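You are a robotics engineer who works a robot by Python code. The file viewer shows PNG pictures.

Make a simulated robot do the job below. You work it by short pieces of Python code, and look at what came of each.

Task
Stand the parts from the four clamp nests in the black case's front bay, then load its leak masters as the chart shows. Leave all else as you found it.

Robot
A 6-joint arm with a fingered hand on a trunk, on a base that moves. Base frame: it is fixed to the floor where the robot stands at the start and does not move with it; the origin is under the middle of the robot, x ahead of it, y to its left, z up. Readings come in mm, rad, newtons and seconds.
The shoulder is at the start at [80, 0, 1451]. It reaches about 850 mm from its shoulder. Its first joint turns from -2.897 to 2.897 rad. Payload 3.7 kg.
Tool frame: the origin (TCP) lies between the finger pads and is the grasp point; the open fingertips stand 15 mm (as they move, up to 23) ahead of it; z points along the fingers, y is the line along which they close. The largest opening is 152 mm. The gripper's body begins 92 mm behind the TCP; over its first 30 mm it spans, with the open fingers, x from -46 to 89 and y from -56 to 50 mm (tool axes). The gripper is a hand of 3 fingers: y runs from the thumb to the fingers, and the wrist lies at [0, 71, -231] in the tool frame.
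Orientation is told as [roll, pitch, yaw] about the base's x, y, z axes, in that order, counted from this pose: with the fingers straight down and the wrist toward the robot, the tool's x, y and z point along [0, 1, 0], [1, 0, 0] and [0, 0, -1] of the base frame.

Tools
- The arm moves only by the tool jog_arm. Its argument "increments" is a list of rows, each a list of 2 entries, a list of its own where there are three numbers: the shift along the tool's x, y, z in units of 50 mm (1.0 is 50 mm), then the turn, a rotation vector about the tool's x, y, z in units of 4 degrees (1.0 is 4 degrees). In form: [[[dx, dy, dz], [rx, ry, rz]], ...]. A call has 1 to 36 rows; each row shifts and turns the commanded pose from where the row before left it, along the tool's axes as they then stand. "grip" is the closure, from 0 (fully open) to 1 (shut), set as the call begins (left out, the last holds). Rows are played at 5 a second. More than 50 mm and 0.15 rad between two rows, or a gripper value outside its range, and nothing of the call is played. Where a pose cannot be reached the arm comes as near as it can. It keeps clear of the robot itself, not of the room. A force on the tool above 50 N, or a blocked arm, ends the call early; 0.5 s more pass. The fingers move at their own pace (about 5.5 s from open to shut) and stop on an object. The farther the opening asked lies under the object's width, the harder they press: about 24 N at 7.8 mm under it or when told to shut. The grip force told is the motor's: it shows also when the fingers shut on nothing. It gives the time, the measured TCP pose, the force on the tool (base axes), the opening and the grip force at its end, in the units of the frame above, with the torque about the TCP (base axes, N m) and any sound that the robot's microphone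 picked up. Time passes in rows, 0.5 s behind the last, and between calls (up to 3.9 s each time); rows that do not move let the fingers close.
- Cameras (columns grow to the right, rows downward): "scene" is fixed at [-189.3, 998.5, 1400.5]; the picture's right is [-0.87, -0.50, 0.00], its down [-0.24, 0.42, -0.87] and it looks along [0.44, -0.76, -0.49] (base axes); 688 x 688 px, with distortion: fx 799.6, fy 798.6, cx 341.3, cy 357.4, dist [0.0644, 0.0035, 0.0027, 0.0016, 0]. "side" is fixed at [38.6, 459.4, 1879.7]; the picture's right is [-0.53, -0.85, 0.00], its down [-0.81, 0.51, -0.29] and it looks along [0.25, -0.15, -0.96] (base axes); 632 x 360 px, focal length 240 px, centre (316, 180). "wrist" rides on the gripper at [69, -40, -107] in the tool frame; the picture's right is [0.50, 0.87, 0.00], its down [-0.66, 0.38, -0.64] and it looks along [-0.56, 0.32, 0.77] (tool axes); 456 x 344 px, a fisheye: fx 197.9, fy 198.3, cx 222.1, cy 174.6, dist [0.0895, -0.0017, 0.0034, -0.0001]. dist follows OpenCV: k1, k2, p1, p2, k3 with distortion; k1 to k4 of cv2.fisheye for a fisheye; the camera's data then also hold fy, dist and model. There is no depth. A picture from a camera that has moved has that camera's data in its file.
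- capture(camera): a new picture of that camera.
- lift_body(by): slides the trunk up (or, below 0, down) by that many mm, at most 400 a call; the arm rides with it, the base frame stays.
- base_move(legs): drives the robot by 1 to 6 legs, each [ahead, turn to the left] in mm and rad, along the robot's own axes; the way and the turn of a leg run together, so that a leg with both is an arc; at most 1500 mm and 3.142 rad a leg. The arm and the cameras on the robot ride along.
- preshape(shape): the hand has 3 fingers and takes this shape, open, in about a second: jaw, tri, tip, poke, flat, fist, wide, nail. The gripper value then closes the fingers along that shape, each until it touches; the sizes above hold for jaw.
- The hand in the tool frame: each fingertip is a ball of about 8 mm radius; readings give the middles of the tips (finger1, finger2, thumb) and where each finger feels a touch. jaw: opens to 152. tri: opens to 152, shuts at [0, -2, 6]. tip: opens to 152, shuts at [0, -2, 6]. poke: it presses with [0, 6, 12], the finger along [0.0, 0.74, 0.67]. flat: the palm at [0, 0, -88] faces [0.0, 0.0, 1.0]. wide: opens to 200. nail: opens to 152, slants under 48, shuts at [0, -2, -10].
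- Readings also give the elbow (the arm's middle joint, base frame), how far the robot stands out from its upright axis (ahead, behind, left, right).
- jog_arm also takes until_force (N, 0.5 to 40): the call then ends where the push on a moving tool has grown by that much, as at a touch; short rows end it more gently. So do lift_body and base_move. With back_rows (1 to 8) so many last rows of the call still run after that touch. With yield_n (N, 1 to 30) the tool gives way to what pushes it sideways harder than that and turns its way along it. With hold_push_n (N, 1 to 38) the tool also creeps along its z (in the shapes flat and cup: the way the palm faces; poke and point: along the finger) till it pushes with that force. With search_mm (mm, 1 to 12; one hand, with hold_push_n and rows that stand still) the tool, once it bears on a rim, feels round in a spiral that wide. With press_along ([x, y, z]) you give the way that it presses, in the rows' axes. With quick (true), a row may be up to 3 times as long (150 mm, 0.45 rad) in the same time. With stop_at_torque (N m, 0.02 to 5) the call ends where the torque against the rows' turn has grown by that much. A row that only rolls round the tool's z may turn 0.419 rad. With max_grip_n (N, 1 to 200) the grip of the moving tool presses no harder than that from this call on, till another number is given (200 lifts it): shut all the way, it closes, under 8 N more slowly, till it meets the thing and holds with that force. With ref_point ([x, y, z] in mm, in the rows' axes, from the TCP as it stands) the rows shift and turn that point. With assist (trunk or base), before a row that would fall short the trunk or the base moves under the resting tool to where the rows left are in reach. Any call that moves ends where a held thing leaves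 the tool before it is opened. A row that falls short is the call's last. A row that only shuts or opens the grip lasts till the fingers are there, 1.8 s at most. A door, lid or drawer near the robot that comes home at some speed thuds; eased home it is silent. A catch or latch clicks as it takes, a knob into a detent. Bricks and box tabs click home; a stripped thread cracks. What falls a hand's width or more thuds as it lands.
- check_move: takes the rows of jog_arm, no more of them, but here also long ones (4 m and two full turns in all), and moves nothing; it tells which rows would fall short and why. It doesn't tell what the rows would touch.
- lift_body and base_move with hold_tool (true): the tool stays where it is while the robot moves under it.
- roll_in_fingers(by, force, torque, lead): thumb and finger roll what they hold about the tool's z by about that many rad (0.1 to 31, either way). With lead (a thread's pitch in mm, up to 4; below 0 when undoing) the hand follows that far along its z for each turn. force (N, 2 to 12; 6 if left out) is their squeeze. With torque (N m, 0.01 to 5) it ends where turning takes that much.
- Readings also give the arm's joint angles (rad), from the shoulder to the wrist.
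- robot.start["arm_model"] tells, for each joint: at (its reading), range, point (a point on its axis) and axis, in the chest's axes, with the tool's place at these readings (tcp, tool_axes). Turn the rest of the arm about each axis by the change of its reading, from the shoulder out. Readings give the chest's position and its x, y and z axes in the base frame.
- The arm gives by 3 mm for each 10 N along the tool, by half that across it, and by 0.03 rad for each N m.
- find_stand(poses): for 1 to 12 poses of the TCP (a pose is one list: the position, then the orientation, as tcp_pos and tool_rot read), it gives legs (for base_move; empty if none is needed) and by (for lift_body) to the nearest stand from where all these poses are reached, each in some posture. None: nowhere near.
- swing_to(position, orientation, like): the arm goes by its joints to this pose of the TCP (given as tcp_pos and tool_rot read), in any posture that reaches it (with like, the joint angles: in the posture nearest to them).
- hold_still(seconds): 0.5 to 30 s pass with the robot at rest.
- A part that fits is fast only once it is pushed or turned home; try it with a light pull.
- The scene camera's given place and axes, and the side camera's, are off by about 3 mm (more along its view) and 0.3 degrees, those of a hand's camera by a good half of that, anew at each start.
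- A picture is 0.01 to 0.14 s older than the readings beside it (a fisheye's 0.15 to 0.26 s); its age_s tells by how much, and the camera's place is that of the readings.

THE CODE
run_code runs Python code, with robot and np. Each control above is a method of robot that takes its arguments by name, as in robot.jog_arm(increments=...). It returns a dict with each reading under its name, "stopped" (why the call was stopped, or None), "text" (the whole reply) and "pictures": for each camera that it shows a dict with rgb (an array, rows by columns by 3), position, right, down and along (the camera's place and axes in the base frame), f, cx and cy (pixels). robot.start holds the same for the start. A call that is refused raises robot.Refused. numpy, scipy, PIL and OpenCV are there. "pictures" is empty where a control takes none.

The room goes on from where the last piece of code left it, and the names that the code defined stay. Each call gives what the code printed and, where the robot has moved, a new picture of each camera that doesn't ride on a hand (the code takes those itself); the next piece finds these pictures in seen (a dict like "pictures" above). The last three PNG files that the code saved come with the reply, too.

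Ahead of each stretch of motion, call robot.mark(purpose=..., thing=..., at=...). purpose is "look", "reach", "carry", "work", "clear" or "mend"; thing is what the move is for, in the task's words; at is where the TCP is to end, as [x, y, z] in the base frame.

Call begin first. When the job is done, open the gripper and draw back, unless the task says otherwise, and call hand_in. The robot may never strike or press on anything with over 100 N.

Request:
begin()

```text
The code runs in /workdir/runs/start0.
time: 0.0
tcp_pos: [510.9, -312.4, 1101.5]
tool_rot: [0.0, 0.002, 0.0]
force: [0.6, -0.9, -0.5]
wrist_torque: [-0.01, 0.01, 0.02]
width: 152.0
finger_force: 0.0
shape: jaw
fingertips: [[73.2, 43.2, 6.7], [-73.0, 42.2, 6.1], [-0.2, -83.7, 6.5]]
joint angles: [0.557, 1.354, 0.0, 0.04, -0.38, -1.988, -0.606]
elbow: [369.9, -179.8, 1411.5]
trunk travel left (down, up): [-812.0, 28.0]
robot x, y, heading: [-0.0, 3.5, -0.0]
stands out: [644.0, 268.0, 304.0, 399.0]
chest position: [0.2, -1.0, 1450.5]
chest axes: [[1.0, 0.0, 0.0], [0.0, 1.0, 0.0001], [0.0, -0.0001, 1.0]]
at 0 s; pictures: scene, side
```

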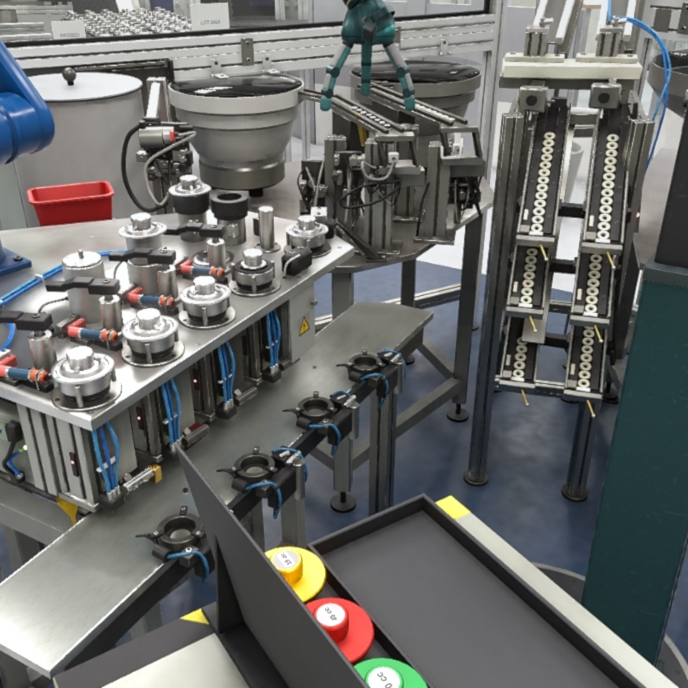

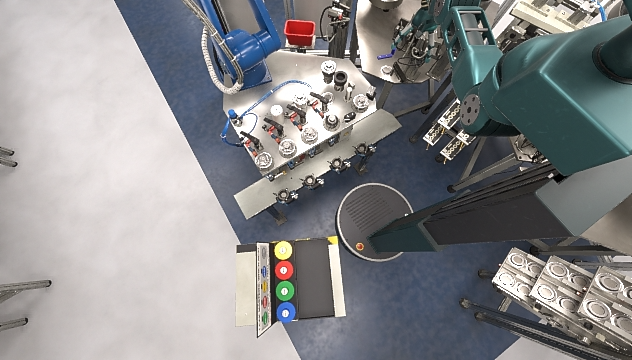

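```python
from PIL import Image
import cv2, json
print({k:v for k,v in robot.start.items() if k not in('pictures','text')})
P={}
for c in ['scene','side','wrist']:
    r=robot.capture(camera=c)
    P[c]=r['pictures'][c]
    print(c,{k:v for k,v in P[c].items() if k!='rgb'})
def crop(p,box,s,name):
    im=Image.fromarray(np.asarray(p['rgb'] if isinstance(p,dict) else p).astype('uint8'))
    if box: im=im.crop(box)
    im.resize((int(im.width*s),int(im.height*s)),Image.BICUBIC).save(name)
crop(P['scene'],(0,150,400,480),3,'a.png')
crop(P['side'],(200,30,420,350),4,'b.png')
crop(P['wrist'],None,2,'c.png')
```

```text
{'stopped': None, 'time': 0.0, 'tcp_pos': [510.9, -312.4, 1101.5], 'tool_rot': [0.0, 0.002, 0.0], 'force': [0.6, -0.9, -0.5], 'wrist_torque': [-0.01, 0.01, 0.02], 'width': 152.0, 'finger_force': 0.0, 'shape': 'jaw', 'fingertips': [[73.2, 43.2, 6.7], [-73.0, 42.2, 6.1], [-0.2, -83.7, 6.5]], 'joint angles': [0.557, 1.354, 0.0, 0.04, -0.38, -1.988, -0.606], 'elbow': [369.9, -179.8, 1411.5], 'trunk travel left (down, up)': [-812.0, 28.0], 'robot x, y, heading': [-0.0, 3.5, -0.0], 'stands out': [644.0, 268.0, 304.0, 399.0], 'chest position': [0.2, -1.0, 1450.5], 'chest axes': [[1.0, 0.0, 0.0], [0.0, 1.0, 0.0001], [0.0, -0.0001, 1.0]], 'arm_model': {'at': [0.55746, 1.35525, 0.0, 0.03997, -0.38101, -1.98723, -0.60615], 'range': [[-2.86234, 2.86234], [-1.15192, 2.16421], [0.0, 0.0], [0.03491, 2.56563], [-2.86234, 2.86234], [-2.00713, 0.95993], [-3.00197, 3.00197]], 'point': [[79.9, 0.2, 98.3], [79.9, 0.2, 0.1], [164.8, -52.8, -21.8], [369.2, -180.2, -38.7], [434.0, -220.6, -87.8], [582.7, -313.3, -118.9], [537.6, -313.3, -172.4]], 'axis': [[0.0, -0.0001, -1.0], [-0.5291, -0.8486, 0.0001], [0.0, 0.0, 0.0], [-0.5291, -0.8486, 0.0001], [0.8355, -0.521, -0.1746], [-0.4361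, -0.822, 0.3662], [-0.6437, 0.0005, -0.7653]], 'slides': [False, False, False, False, False, False, False], 'tcp': [511.7, -313.2, -349.4], 'tool_axes': [[0.0001, 1.0, 0.0006], [1.0, -0.0001, -0.0011], [-0.0011, 0.0006, -1.0]]}}
scene {'position': array([-189.3,  998.5, 1400.5]), 'right': array([-0.8654, -0.5012,  0.    ]), 'down': array([-0.2444,  0.4219, -0.8731]), 'along': array([ 0.4376, -0.7555, -0.4876]), 'f': 799.6, 'cx': 341.3, 'cy': 357.4, 'fy': 798.6, 'dist': array([0.0644, 0.0035, 0.0027, 0.0016, 0.    ]), 'model': 'radial', 'age_s': 0.08}
side {'position': array([  38.6,  459.4, 1879.7]), 'right': array([-0.5294, -0.8484,  0.    ]), 'down': array([-0.8119,  0.5067, -0.2899]), 'along': array([ 0.2459, -0.1534, -0.9571]), 'f': 239.9, 'cx': 316.0, 'cy': 180.0, 'age_s': 0.076}
wrist {'position': array([ 471.5, -246.2, 1207.7]), 'right': array([ 0.8663,  0.4996, -0.    ]), 'down': array([ 0.3832, -0.6643,  0.6418]), 'along': array([ 0.3206, -0.5559, -0.7668]), 'f': 197.9, 'cx': 222.1, 'cy': 174.6, 'fy': 198.3, 'dist': array([ 0.0895, -0.0017,  0.0034, -0.0001]), 'model': 'fisheye', 'age_s': 0.208}
at 0 s; pictures: a.png, b.png, c.png
```

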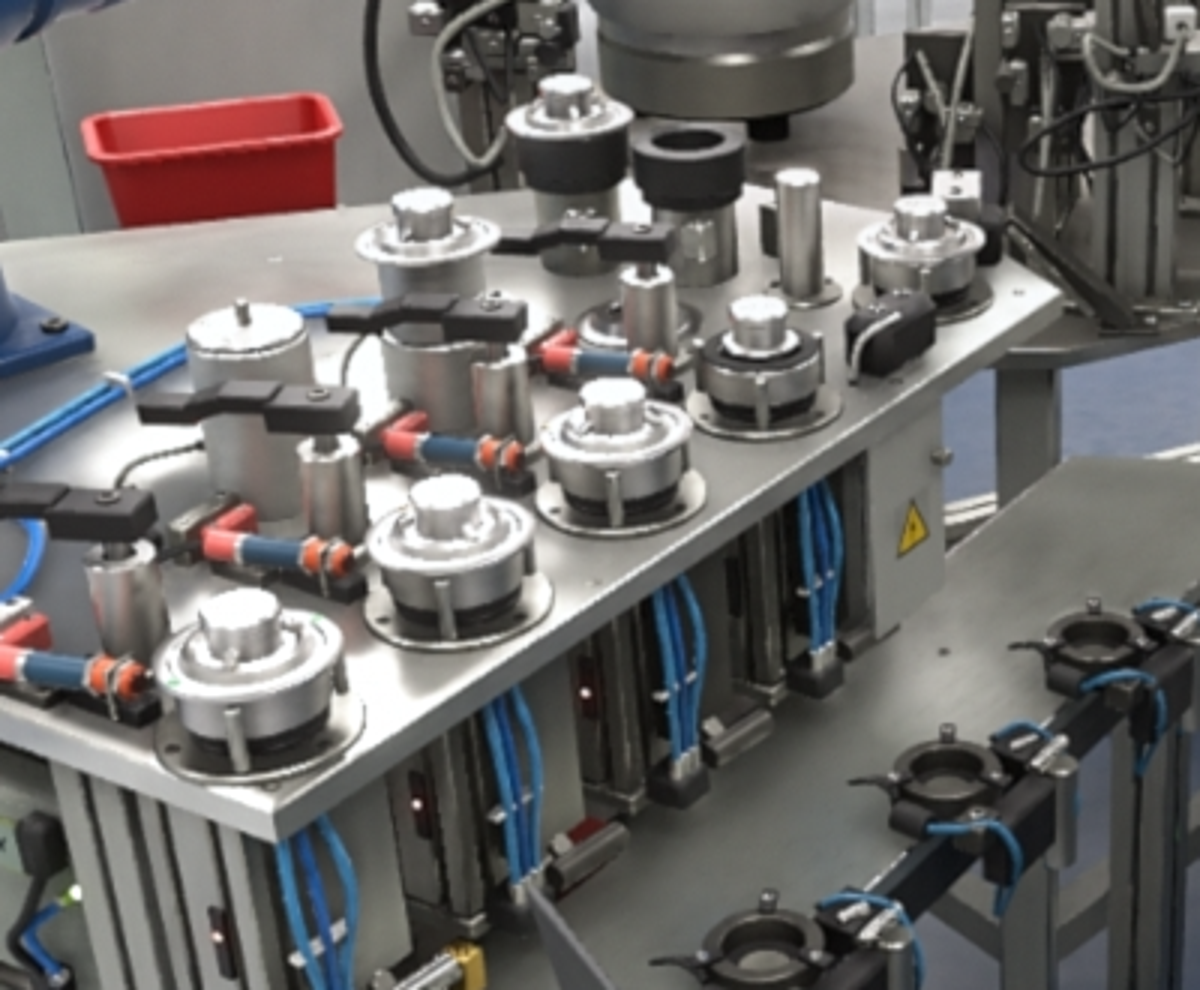

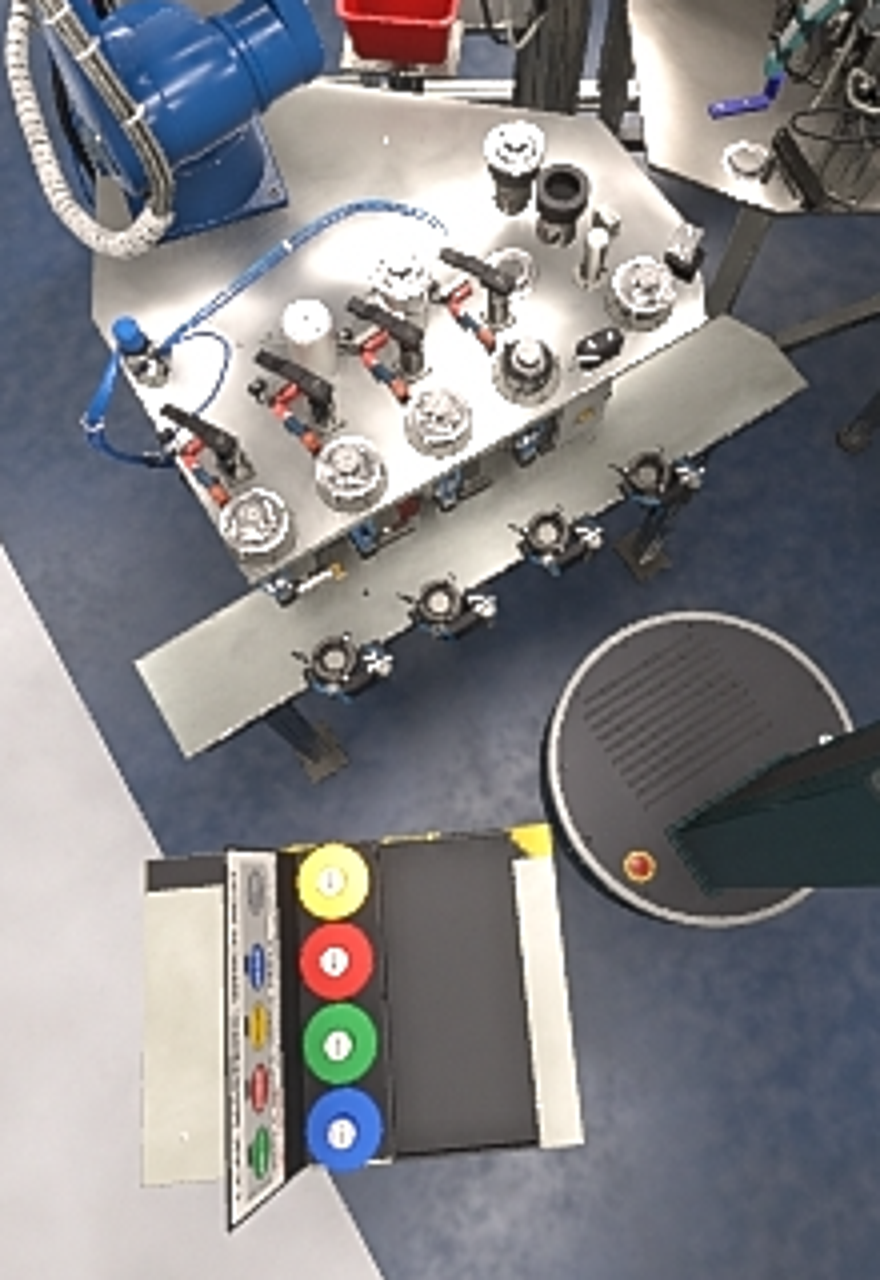

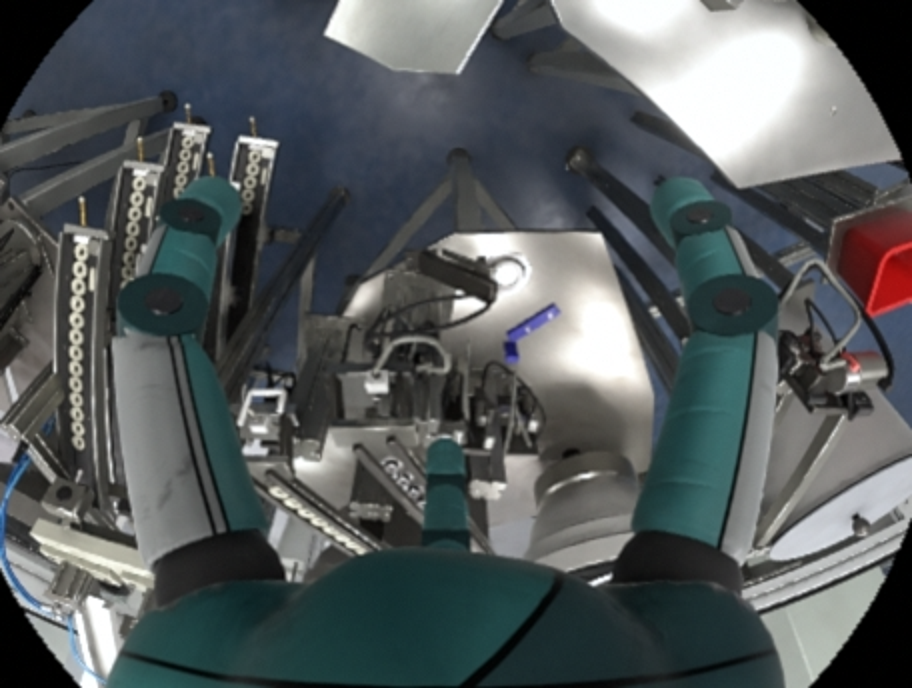

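```python
def avg(c,n=6):
    ims=[]
    for i in range(n):
        p=robot.capture(camera=c)['pictures'][c]; ims.append(np.asarray(p['rgb']).astype(float))
    p=dict(p); p['rgb']=np.mean(ims,0); return p
S0=avg('scene'); D0=avg('side')
im=Image.fromarray(D0['rgb'].astype('uint8')).crop((250,235,305,340))
im=im.resize((55*18,105*9),Image.BICUBIC).rotate(-90,expand=True); im.save('a.png')
crop(S0,(150,160,350,340),5.5,'b.png')
crop(S0,(160,440,688,688),2.4,'c.png')
```

```text
at 0 s; pictures: a.png, b.png, c.png
```

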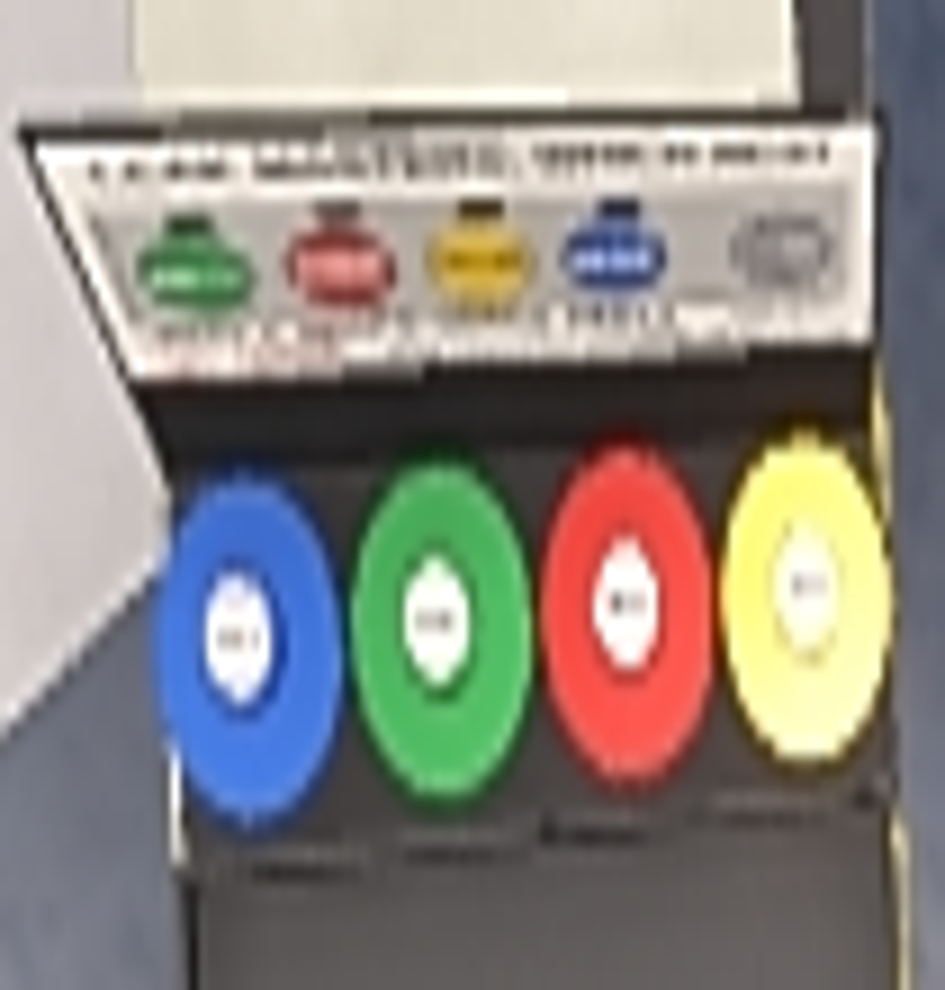

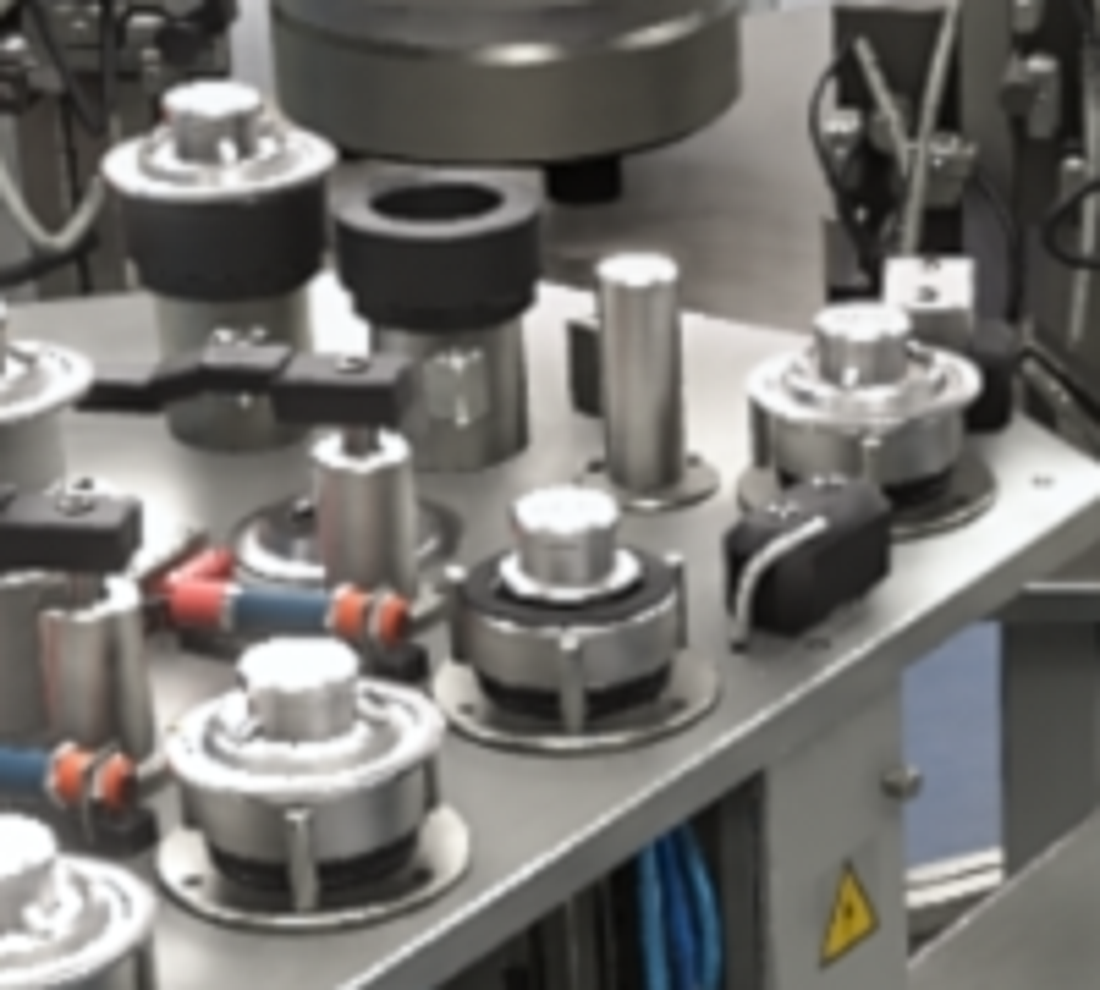

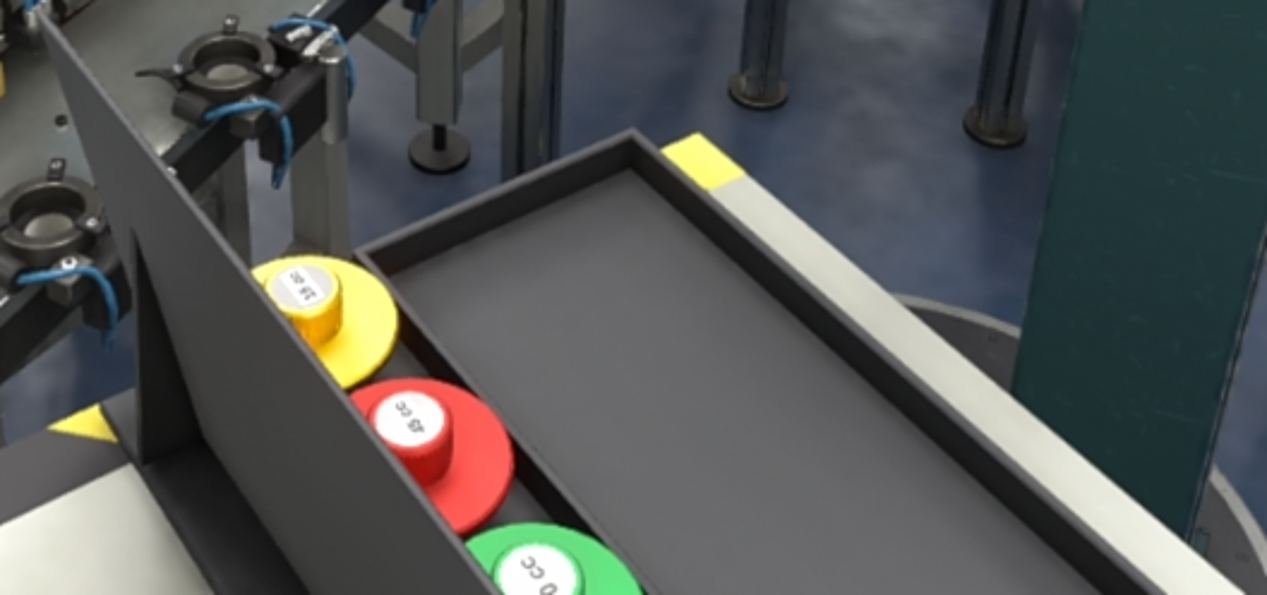

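```python
from scipy.spatial.transform import Rotation as Rot
from PIL import ImageDraw
def K(p): return np.array([[p['f'],0,p['cx']],[0,p.get('fy',p['f']),p['cy']],[0,0,1.]])
def RC(p):
    M=np.array([p['right'],p['down'],p['along']],float)
    u,s,vt=np.linalg.svd(M); return u@vt
def ray(p,uv):
    uv=np.array(uv,float).reshape(-1,1,2)
    m=p.get('model')
    if m=='fisheye': n=cv2.fisheye.undistortPoints(uv,K(p),np.array(p['dist'],float))
    elif m=='radial': n=cv2.undistortPoints(uv,K(p),np.array(p['dist'],float))
    else: n=cv2.undistortPoints(uv,K(p),None)
    n=n.reshape(-1,2); d=np.c_[n,np.ones(len(n))]@RC(p)
    d/=np.linalg.norm(d,axis=1)[:,None]
    return d.squeeze()
def proj(p,X):
    X=np.array(X,float).reshape(-1,3); c=(X-p['position'])@RC(p).T
    m=p.get('model')
    if m=='fisheye':
        r=np.hypot(c[:,0],c[:,1])+1e-9; th=np.arctan2(r,c[:,2]); k=p['dist']
        td=th*(1+k[0]*th**2+k[1]*th**4+k[2]*th**6+k[3]*th**8)
        return np.c_[p['cx']+p['f']*td*c[:,0]/r,p['cy']+p['fy']*td*c[:,1]/r].squeeze()
    d=np.array(p['dist'],float) if m=='radial' else None
    return cv2.projectPoints(c,np.zeros(3),np.zeros(3),K(p),d)[0].reshape(-1,2).squeeze()
def onz(p,uv,z):
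    d=ray(p,uv); d=d.reshape(-1,3); return (p['position']+d*((z-p['position'][2])/d[:,2])[:,None]).squeeze()
def tri(*obs):
    A=np.zeros((3,3));b=np.zeros(3)
    for p,uv in obs:
        d=ray(p,uv);M=np.eye(3)-np.outer(d,d);A+=M;b+=M@p['position']
    X=np.linalg.solve(A,b)
    return X.round(1),[round(float(np.linalg.norm(np.cross(X-p['position'],ray(p,uv)))),1) for p,uv in obs]
def zoom(p,box,s,name,curves=(),step=10,pts=()):
    im=Image.fromarray(np.clip(np.asarray(p['rgb']),0,255).astype('uint8')).crop(box)
    im=im.resize((int(im.width*s),int(im.height*s)),Image.BICUBIC); d=ImageDraw.Draw(im)
    f=lambda u,v:((u+.5-box[0])*s,(v+.5-box[1])*s)
    if step:
        for u in range(-(-box[0]//step)*step,box[2],step):
            x=f(u,0)[0]; d.line([x,0,x,8],fill='yellow'); d.text((x+2,8),str(u),fill='yellow')
        for v in range(-(-box[1]//step)*step,box[3],step):
            y=f(0,v)[1]; d.line([0,y,8,y],fill='yellow'); d.text((10,y-5),str(v),fill='yellow')
    for X,col in curves:
        uv=proj(p,X).reshape(-1,2); q=[f(*a) for a in uv]
        if len(q)>1: d.line(q,fill=col,width=1)
        else: d.ellipse([q[0][0]-2,q[0][1]-2,q[0][0]+2,q[0][1]+2],fill=col)
    for a in pts:
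        x,y=f(*a); d.ellipse([x-1.5,y-1.5,x+1.5,y+1.5],fill='magenta')
    if name: im.save(name)
    return im
def circ(c,r,n=48):
    t=np.linspace(0,2*np.pi,n+1); return np.array(c,float)+np.c_[r*np.cos(t),r*np.sin(t),0*t]
zoom(S0,(35,290,205,425),7,'a.png')
zoom(S0,(165,205,345,340),7,'b.png')
zoom(D0,(245,85,380,180),9,'c.png')
```

```text
at 0 s; pictures: a.png, b.png, c.png
```

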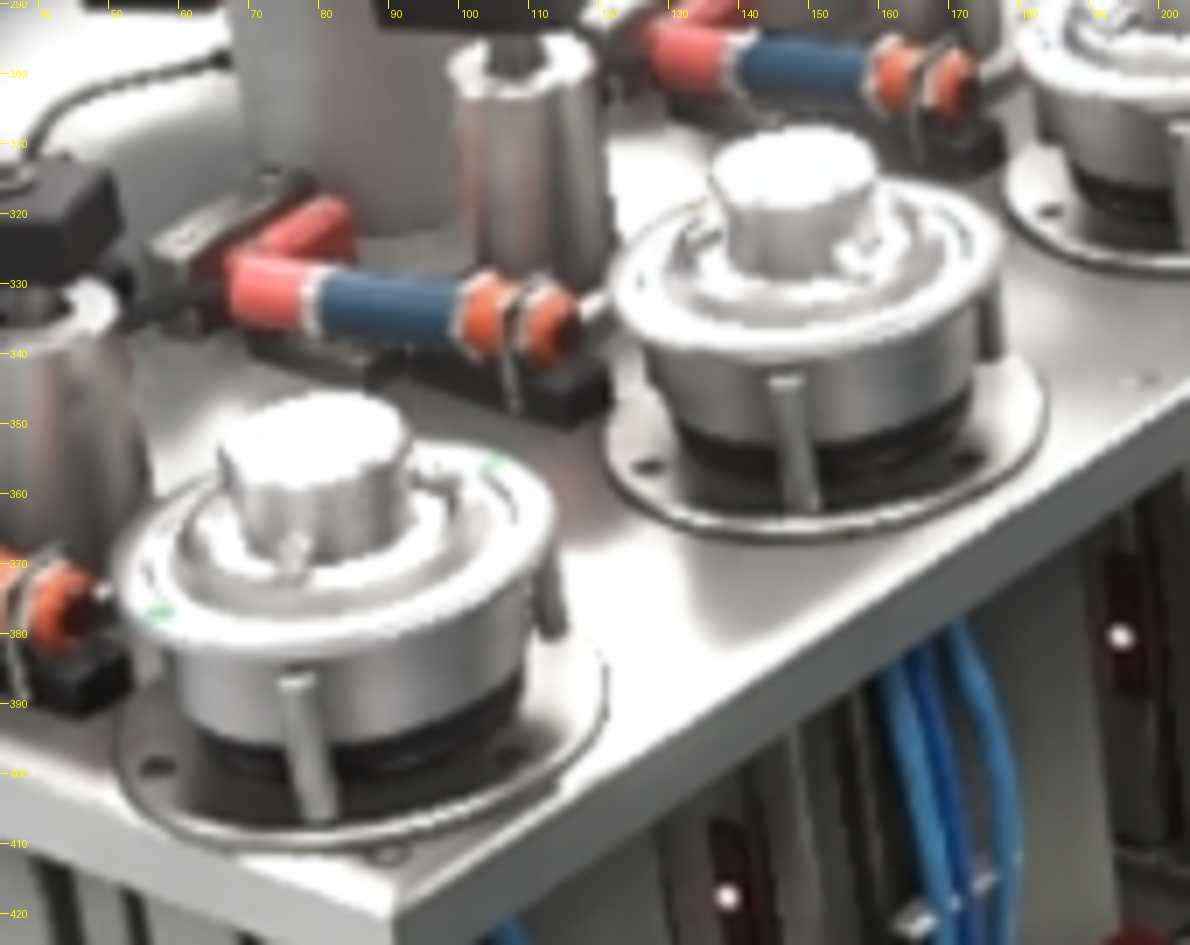

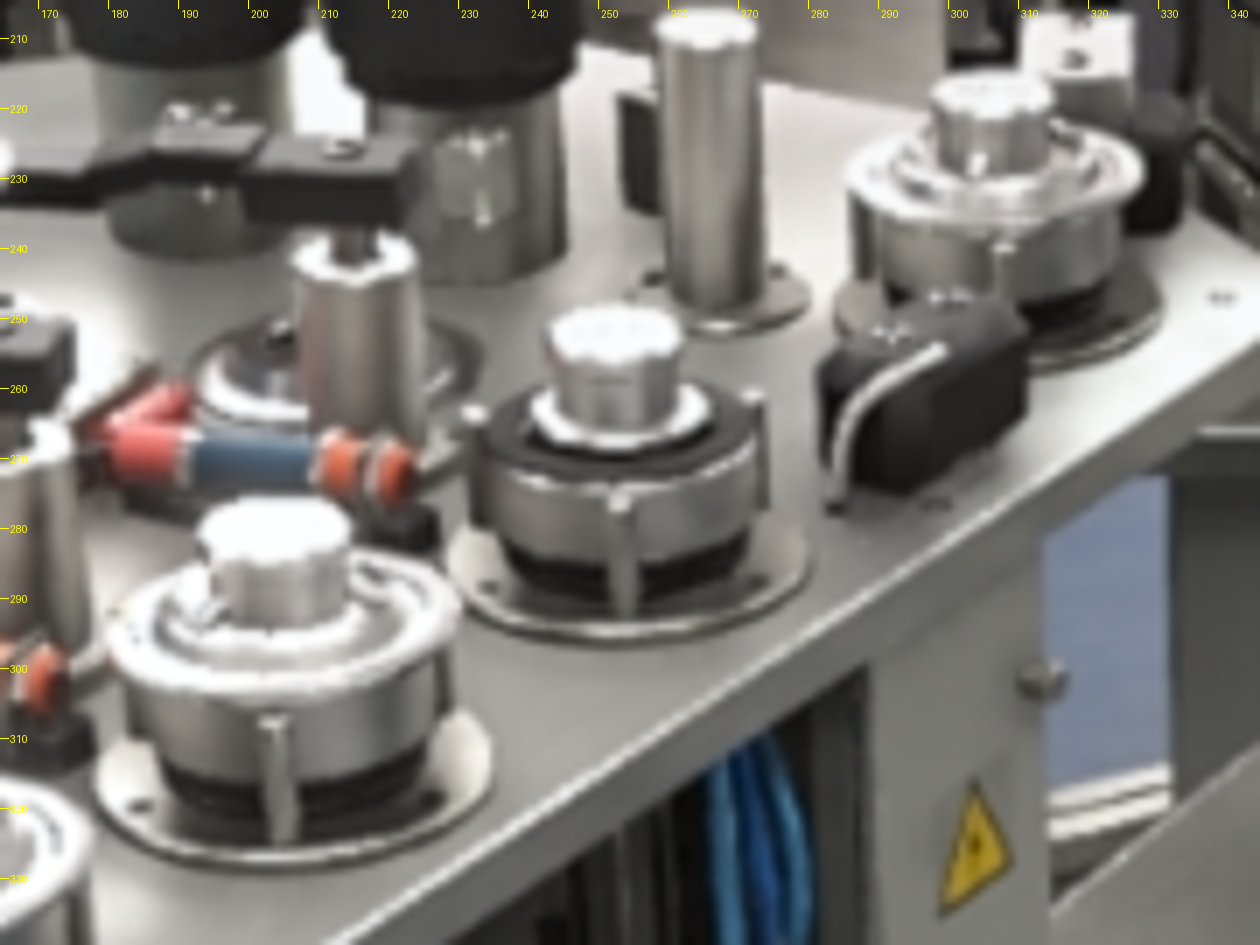

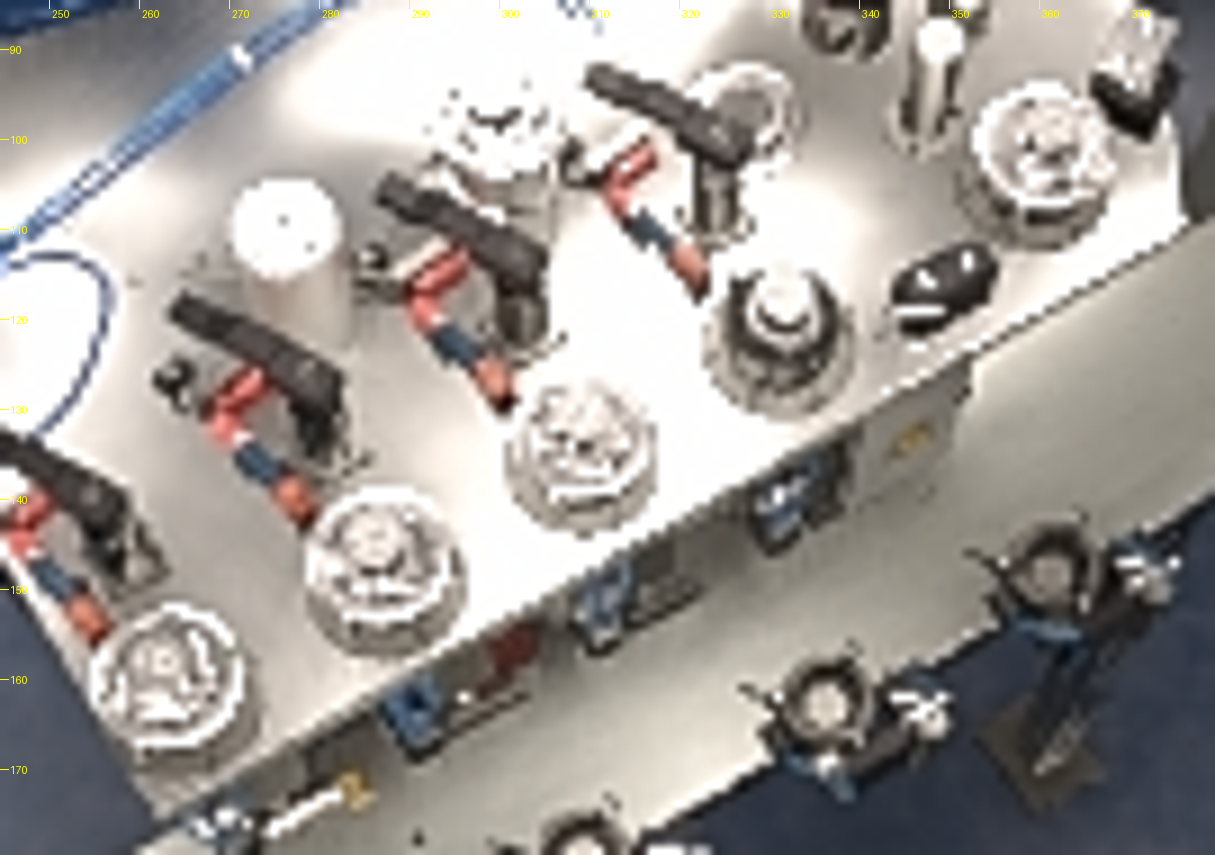

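```python
def z2(box,s,x,y): return (box[0]+x/s-.5, box[1]+y/s-.5)
A=(35,290);B=(165,205);C=(245,85)
hubs=[(z2(A,7,315,438),z2(C,9,162,661)),(z2(A,7,794,167),z2(C,9,378,543)),(z2(B,7,276,529),z2(C,9,581,420)),(z2(B,7,616,334),z2(C,9,783,295)),(z2(B,7,992,95),z2(C,9,1046,128))]
for a,b in hubs: print('hub',tri((S0,a),(D0,b)))
fl=[(z2(A,7,334,540),z2(C,9,167,677)),(z2(A,7,807,263),z2(C,9,381,560)),(z2(B,7,284,615),z2(C,9,580,438)),(z2(B,7,620,425),z2(C,9,781,322)),(z2(B,7,995,172),z2(C,9,1041,148))]
for a,b in fl: print('flange',tri((S0,a),(D0,b)))
bs=[(z2(A,7,360,715),z2(C,9,178,700)),(z2(A,7,826,420),z2(C,9,386,580)),(z2(B,7,293,762),z2(C,9,581,461)),(z2(B,7,628,548),z2(C,9,778,343))]
for a,b in bs: print('base',tri((S0,a),(D0,b)))
print('corner',tri((S0,z2(A,7,392,915)),(D0,z2(C,9,160,822))))
zoom(S0,(160,430,460,688),4,'a.png',step=20)
zoom(D0,(228,228,352,345),9,'b.png')
zoom(S0,(0,20,260,400),3.4,'c.png',step=20)
```

```text
hub (array([474.8, 449.2, 956.3]), [1.0, 1.0])
hub (array([473.3, 335.9, 958. ]), [1.5, 1.5])
hub (array([476.1, 222.2, 960. ]), [0.8, 0.8])
hub (array([481.4, 103.3, 958.9]), [0.2, 0.2])
hub (array([489.4, -57.4, 961.8]), [0.7, 0.7])
flange (array([474.4, 450.4, 937.8]), [0.2, 0.2])
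flange (array([473.5, 336.2, 938.9]), [1.0, 1.0])
flange (array([476.2, 222.7, 941.9]), [0.3, 0.3])
flange (array([479.5, 105.1, 939.1]), [0.6, 0.6])
flange (array([490.7, -59.7, 941.9]), [0.8, 0.8])
base (array([476.3, 450.8, 903.7]), [0.5, 0.5])
base (array([477.5, 334.3, 904.8]), [0.2, 0.2])
base (array([480.5, 220. , 907.7]), [0.3, 0.3])
base (array([483.8, 100.8, 908.2]), [0.5, 0.5])
corner (array([428.9, 488.6, 900.6]), [1.1, 1.1])
at 0 s; pictures: a.png, b.png, c.png
```

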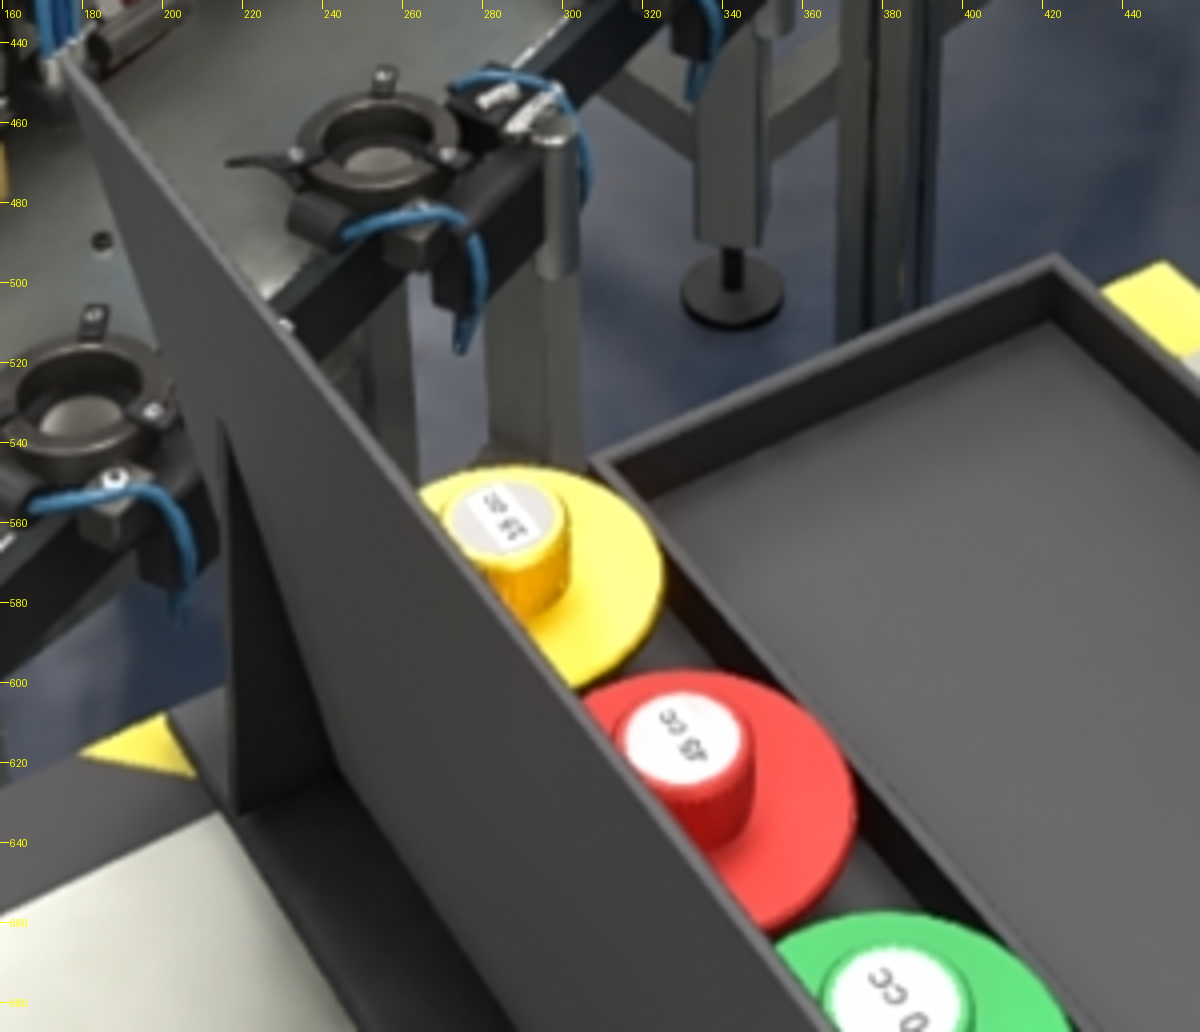

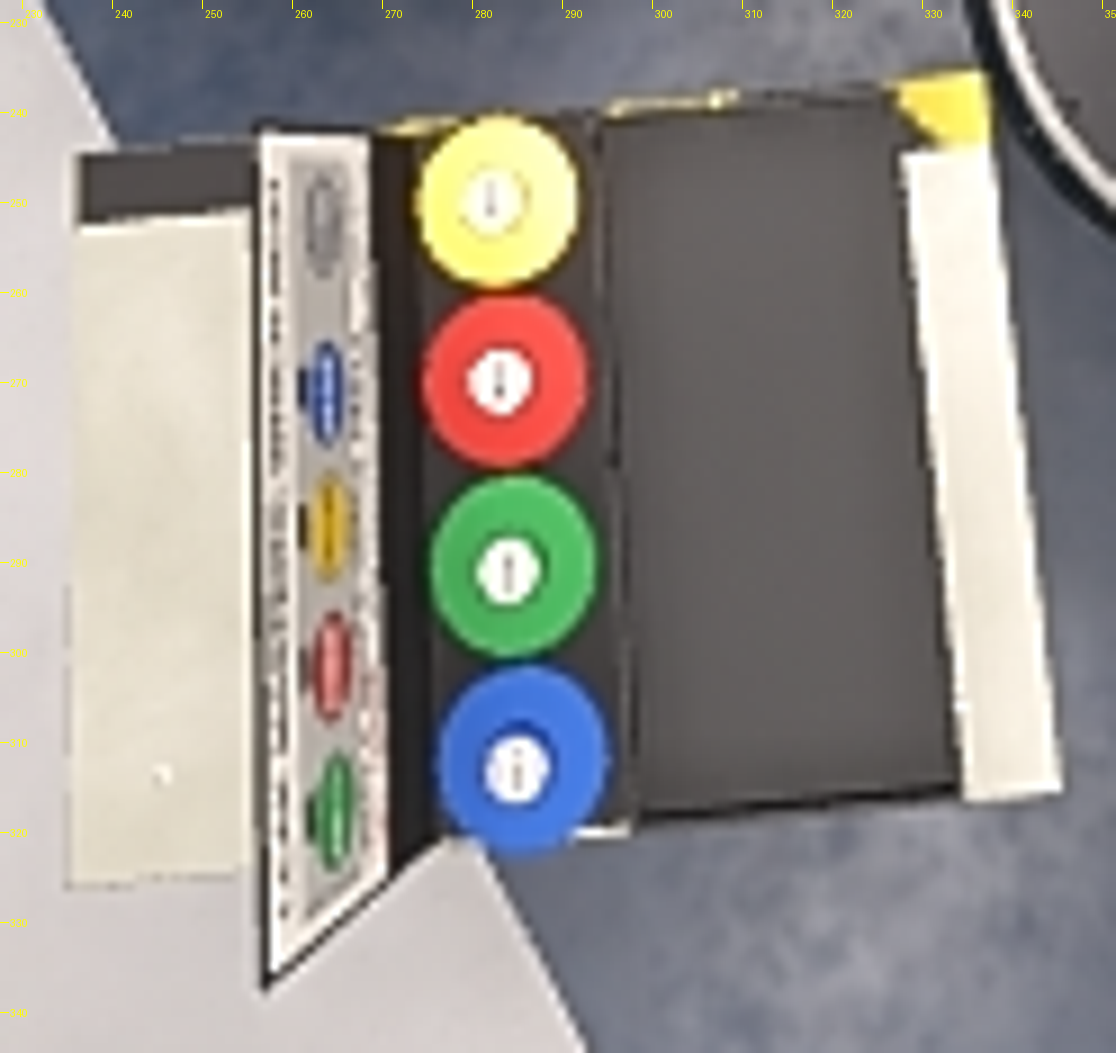

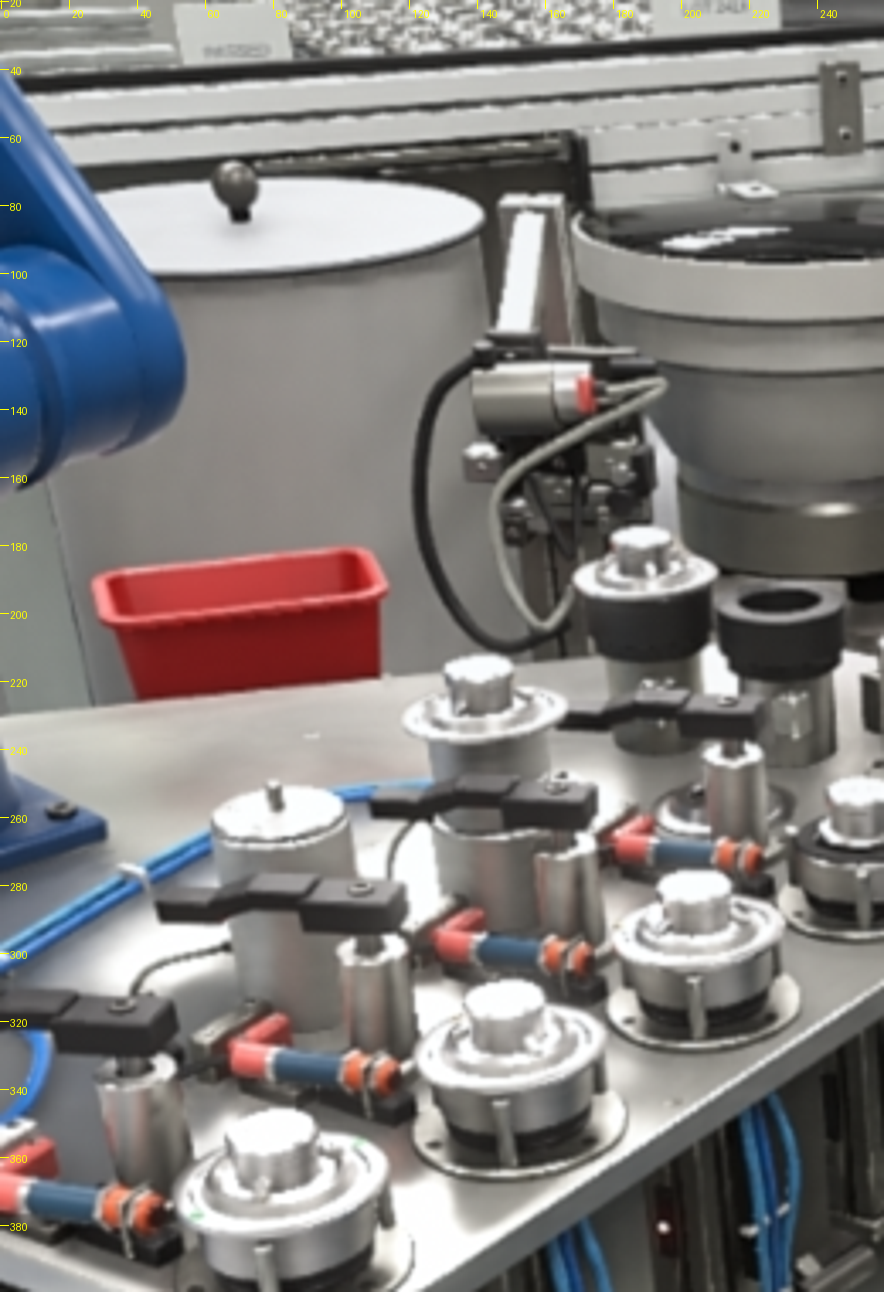

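```python
A2=(160,430);B2=(228,228);C2=(0,20)
def T(n,a,b): print(n,tri((S0,z2(A2,4,*a)),(D0,z2(B2,9,*b))))
T('yellow',(503,517),(491,202));T('red',(682,738),(500,382));T('green',(897,1002),(508,571))
T('yellow fl',(516,578),(498,201));T('red fl',(690,803),(505,379))
T('bay corner top',(1055,256),(893,90));T('bay corner top2',(590,459),(596,116));T('lid top',(66,55),(255,122))
T('yellow tape corner',(1165,262),(985,70))
for n,q in dict(blue=(517,769),green=(508,571),red=(500,382),yellow=(491,202)).items(): print(n,[onz(D0,z2(B2,9,*q),z).round(1) for z in (830,840,850)])
# clamps
print('clamp2 screw',tri((S0,z2(C2,3.4,361,888)),(D0,z2(C,9,318,382))))
print('clamp2 tip',tri((S0,z2(C2,3.4,162,897)),(D0,z2(C,9,176,307))))
print('clamp1 screw',tri((S0,z2(C2,3.4,124,1003)),(D0,z2(C,9,97,497))))
print('clamp4 screw',tri((S0,z2(C2,3.4,728,700)),(D0,z2(C,9,730,135))))
print('post',tri((S0,z2(B,7,706,27)),(D0,z2(C,9,940,42))))
print('tall part',tri((S0,z2(C2,3.4,480,667)),(D0,z2(C,9,497,100))))
```

```text
yellow (array([117.5, 566.5, 904.2]), [0.1, 0.1])
red (array([ 51.9, 599.7, 903.5]), [0.3, 0.3])
green (array([-13.9, 633.3, 903.3]), [0.2, 0.2])
yellow fl (array([116.8, 565.2, 885.8]), [0.9, 0.9])
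red fl (array([ 51.3, 599.5, 885.5]), [0.5, 0.5])
bay corner top (array([ 65.4, 390.9, 874.9]), [0.3, 0.3])
bay corner top2 (array([128.6, 511.8, 872.4]), [1.5, 1.5])
lid top (array([ 181.2,  614.9, 1033.9]), [1.7, 1.7])
yellow tape corner (array([ 51.3, 347.9, 848.8]), [0.0, 0.0])
blue [array([-88.7, 682.1, 830. ]), array([-87.4, 680. , 840. ]), array([-86.2, 677.9, 850. ])]
green [array([-18. , 646.3, 830. ]), array([-17.5, 644.5, 840. ]), array([-16.9, 642.7, 850. ])]
red [array([ 52.6, 610.1, 830. ]), array([ 52.5, 608.7, 840. ]), array([ 52.3, 607.3, 850. ])]
yellow [array([123.4, 574.6, 830. ]), array([122.6, 573.5, 840. ]), array([121.7, 572.4, 850. ])]
clamp2 screw (array([550.7, 322.6, 980. ]), [3.3, 3.3])
clamp2 tip (array([622.3, 358.1, 974.4]), [1.0, 1.0])
clamp1 screw (array([551.5, 436.9, 979.9]), [1.7, 1.7])
clamp4 screw (array([561. ,  86.7, 980.4]), [2.6, 2.6])
post (array([552.4, -34. , 974.2]), [0.2, 0.2])
tall part (array([ 614.2,  183.3, 1015.2]), [2.0, 2.0])
at 0 s; pictures: none, as the robot has not moved
```

```python
print('blue',onz(D0,z2(B2,9,517,769),903.5))
for q in [(893,90),(596,116),(632,828),(966,795)]: print('bay rim',onz(D0,z2(B2,9,*q),874).round(1))
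for q in [(255,122),(263,993)]: print('lid top',onz(D0,z2(B2,9,*q),1034).round(1))
# floor corner
for z in (848,851,854,857,860): print(z,onz(S0,z2(A2,4,1052,320),z).round(1))
print('inner top',onz(S0,z2(A2,4,1054,268),874.5).round(1))
M=dict(yellow=np.array([117.3,566,903.7]),red=np.array([51.7,599.6,903.7]),green=np.array([-13.9,633.3,903.7]),blue=np.array([-79.5,666.8,903.7]))
N=[np.array([474.6,449.8,957]),np.array([473.4,336,958]),np.array([476.1,222.4,959.5]),np.array([481,103.5,959])]
cv=[]
for m in M.values(): cv+=[(circ(m,14),'cyan'),(circ(m-[0,0,18],14),'cyan'),(circ(m-[0,0,18],35),'cyan')]
zoom(S0,(240,520,440,688),6,'a.png',cv)
cv=[]
for m in N: cv+=[(circ(m,14),'red'),(circ(m-[0,0,18],35),'cyan'),(circ(m-[0,0,54],40),'lime')]
zoom(S0,(35,290,205,425),7,'b.png',cv)
zoom(S0,(165,235,295,340),9,'c.png',cv)
```

```text
blue [-79.74148386 666.55151083 903.5       ]
bay rim [ 65.7 390.9 874. ]
bay rim [127.2 511.  874. ]
bay rim [-127.5  643.3  874. ]
bay rim [-190.5  519.4  874. ]
lid top [ 179.8  613.9 1034. ]
lid top [ -77.4  746.4 1034. ]
848 [ 67.8 384.1 848. ]
851 [ 66.4 387.4 851. ]
854 [ 65.  390.8 854. ]
857 [ 63.6 394.1 857. ]
860 [ 62.2 397.5 860. ]
inner top [ 63.6 394.8 874.5]
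at 0 s; pictures: a.png, b.png, c.png
```

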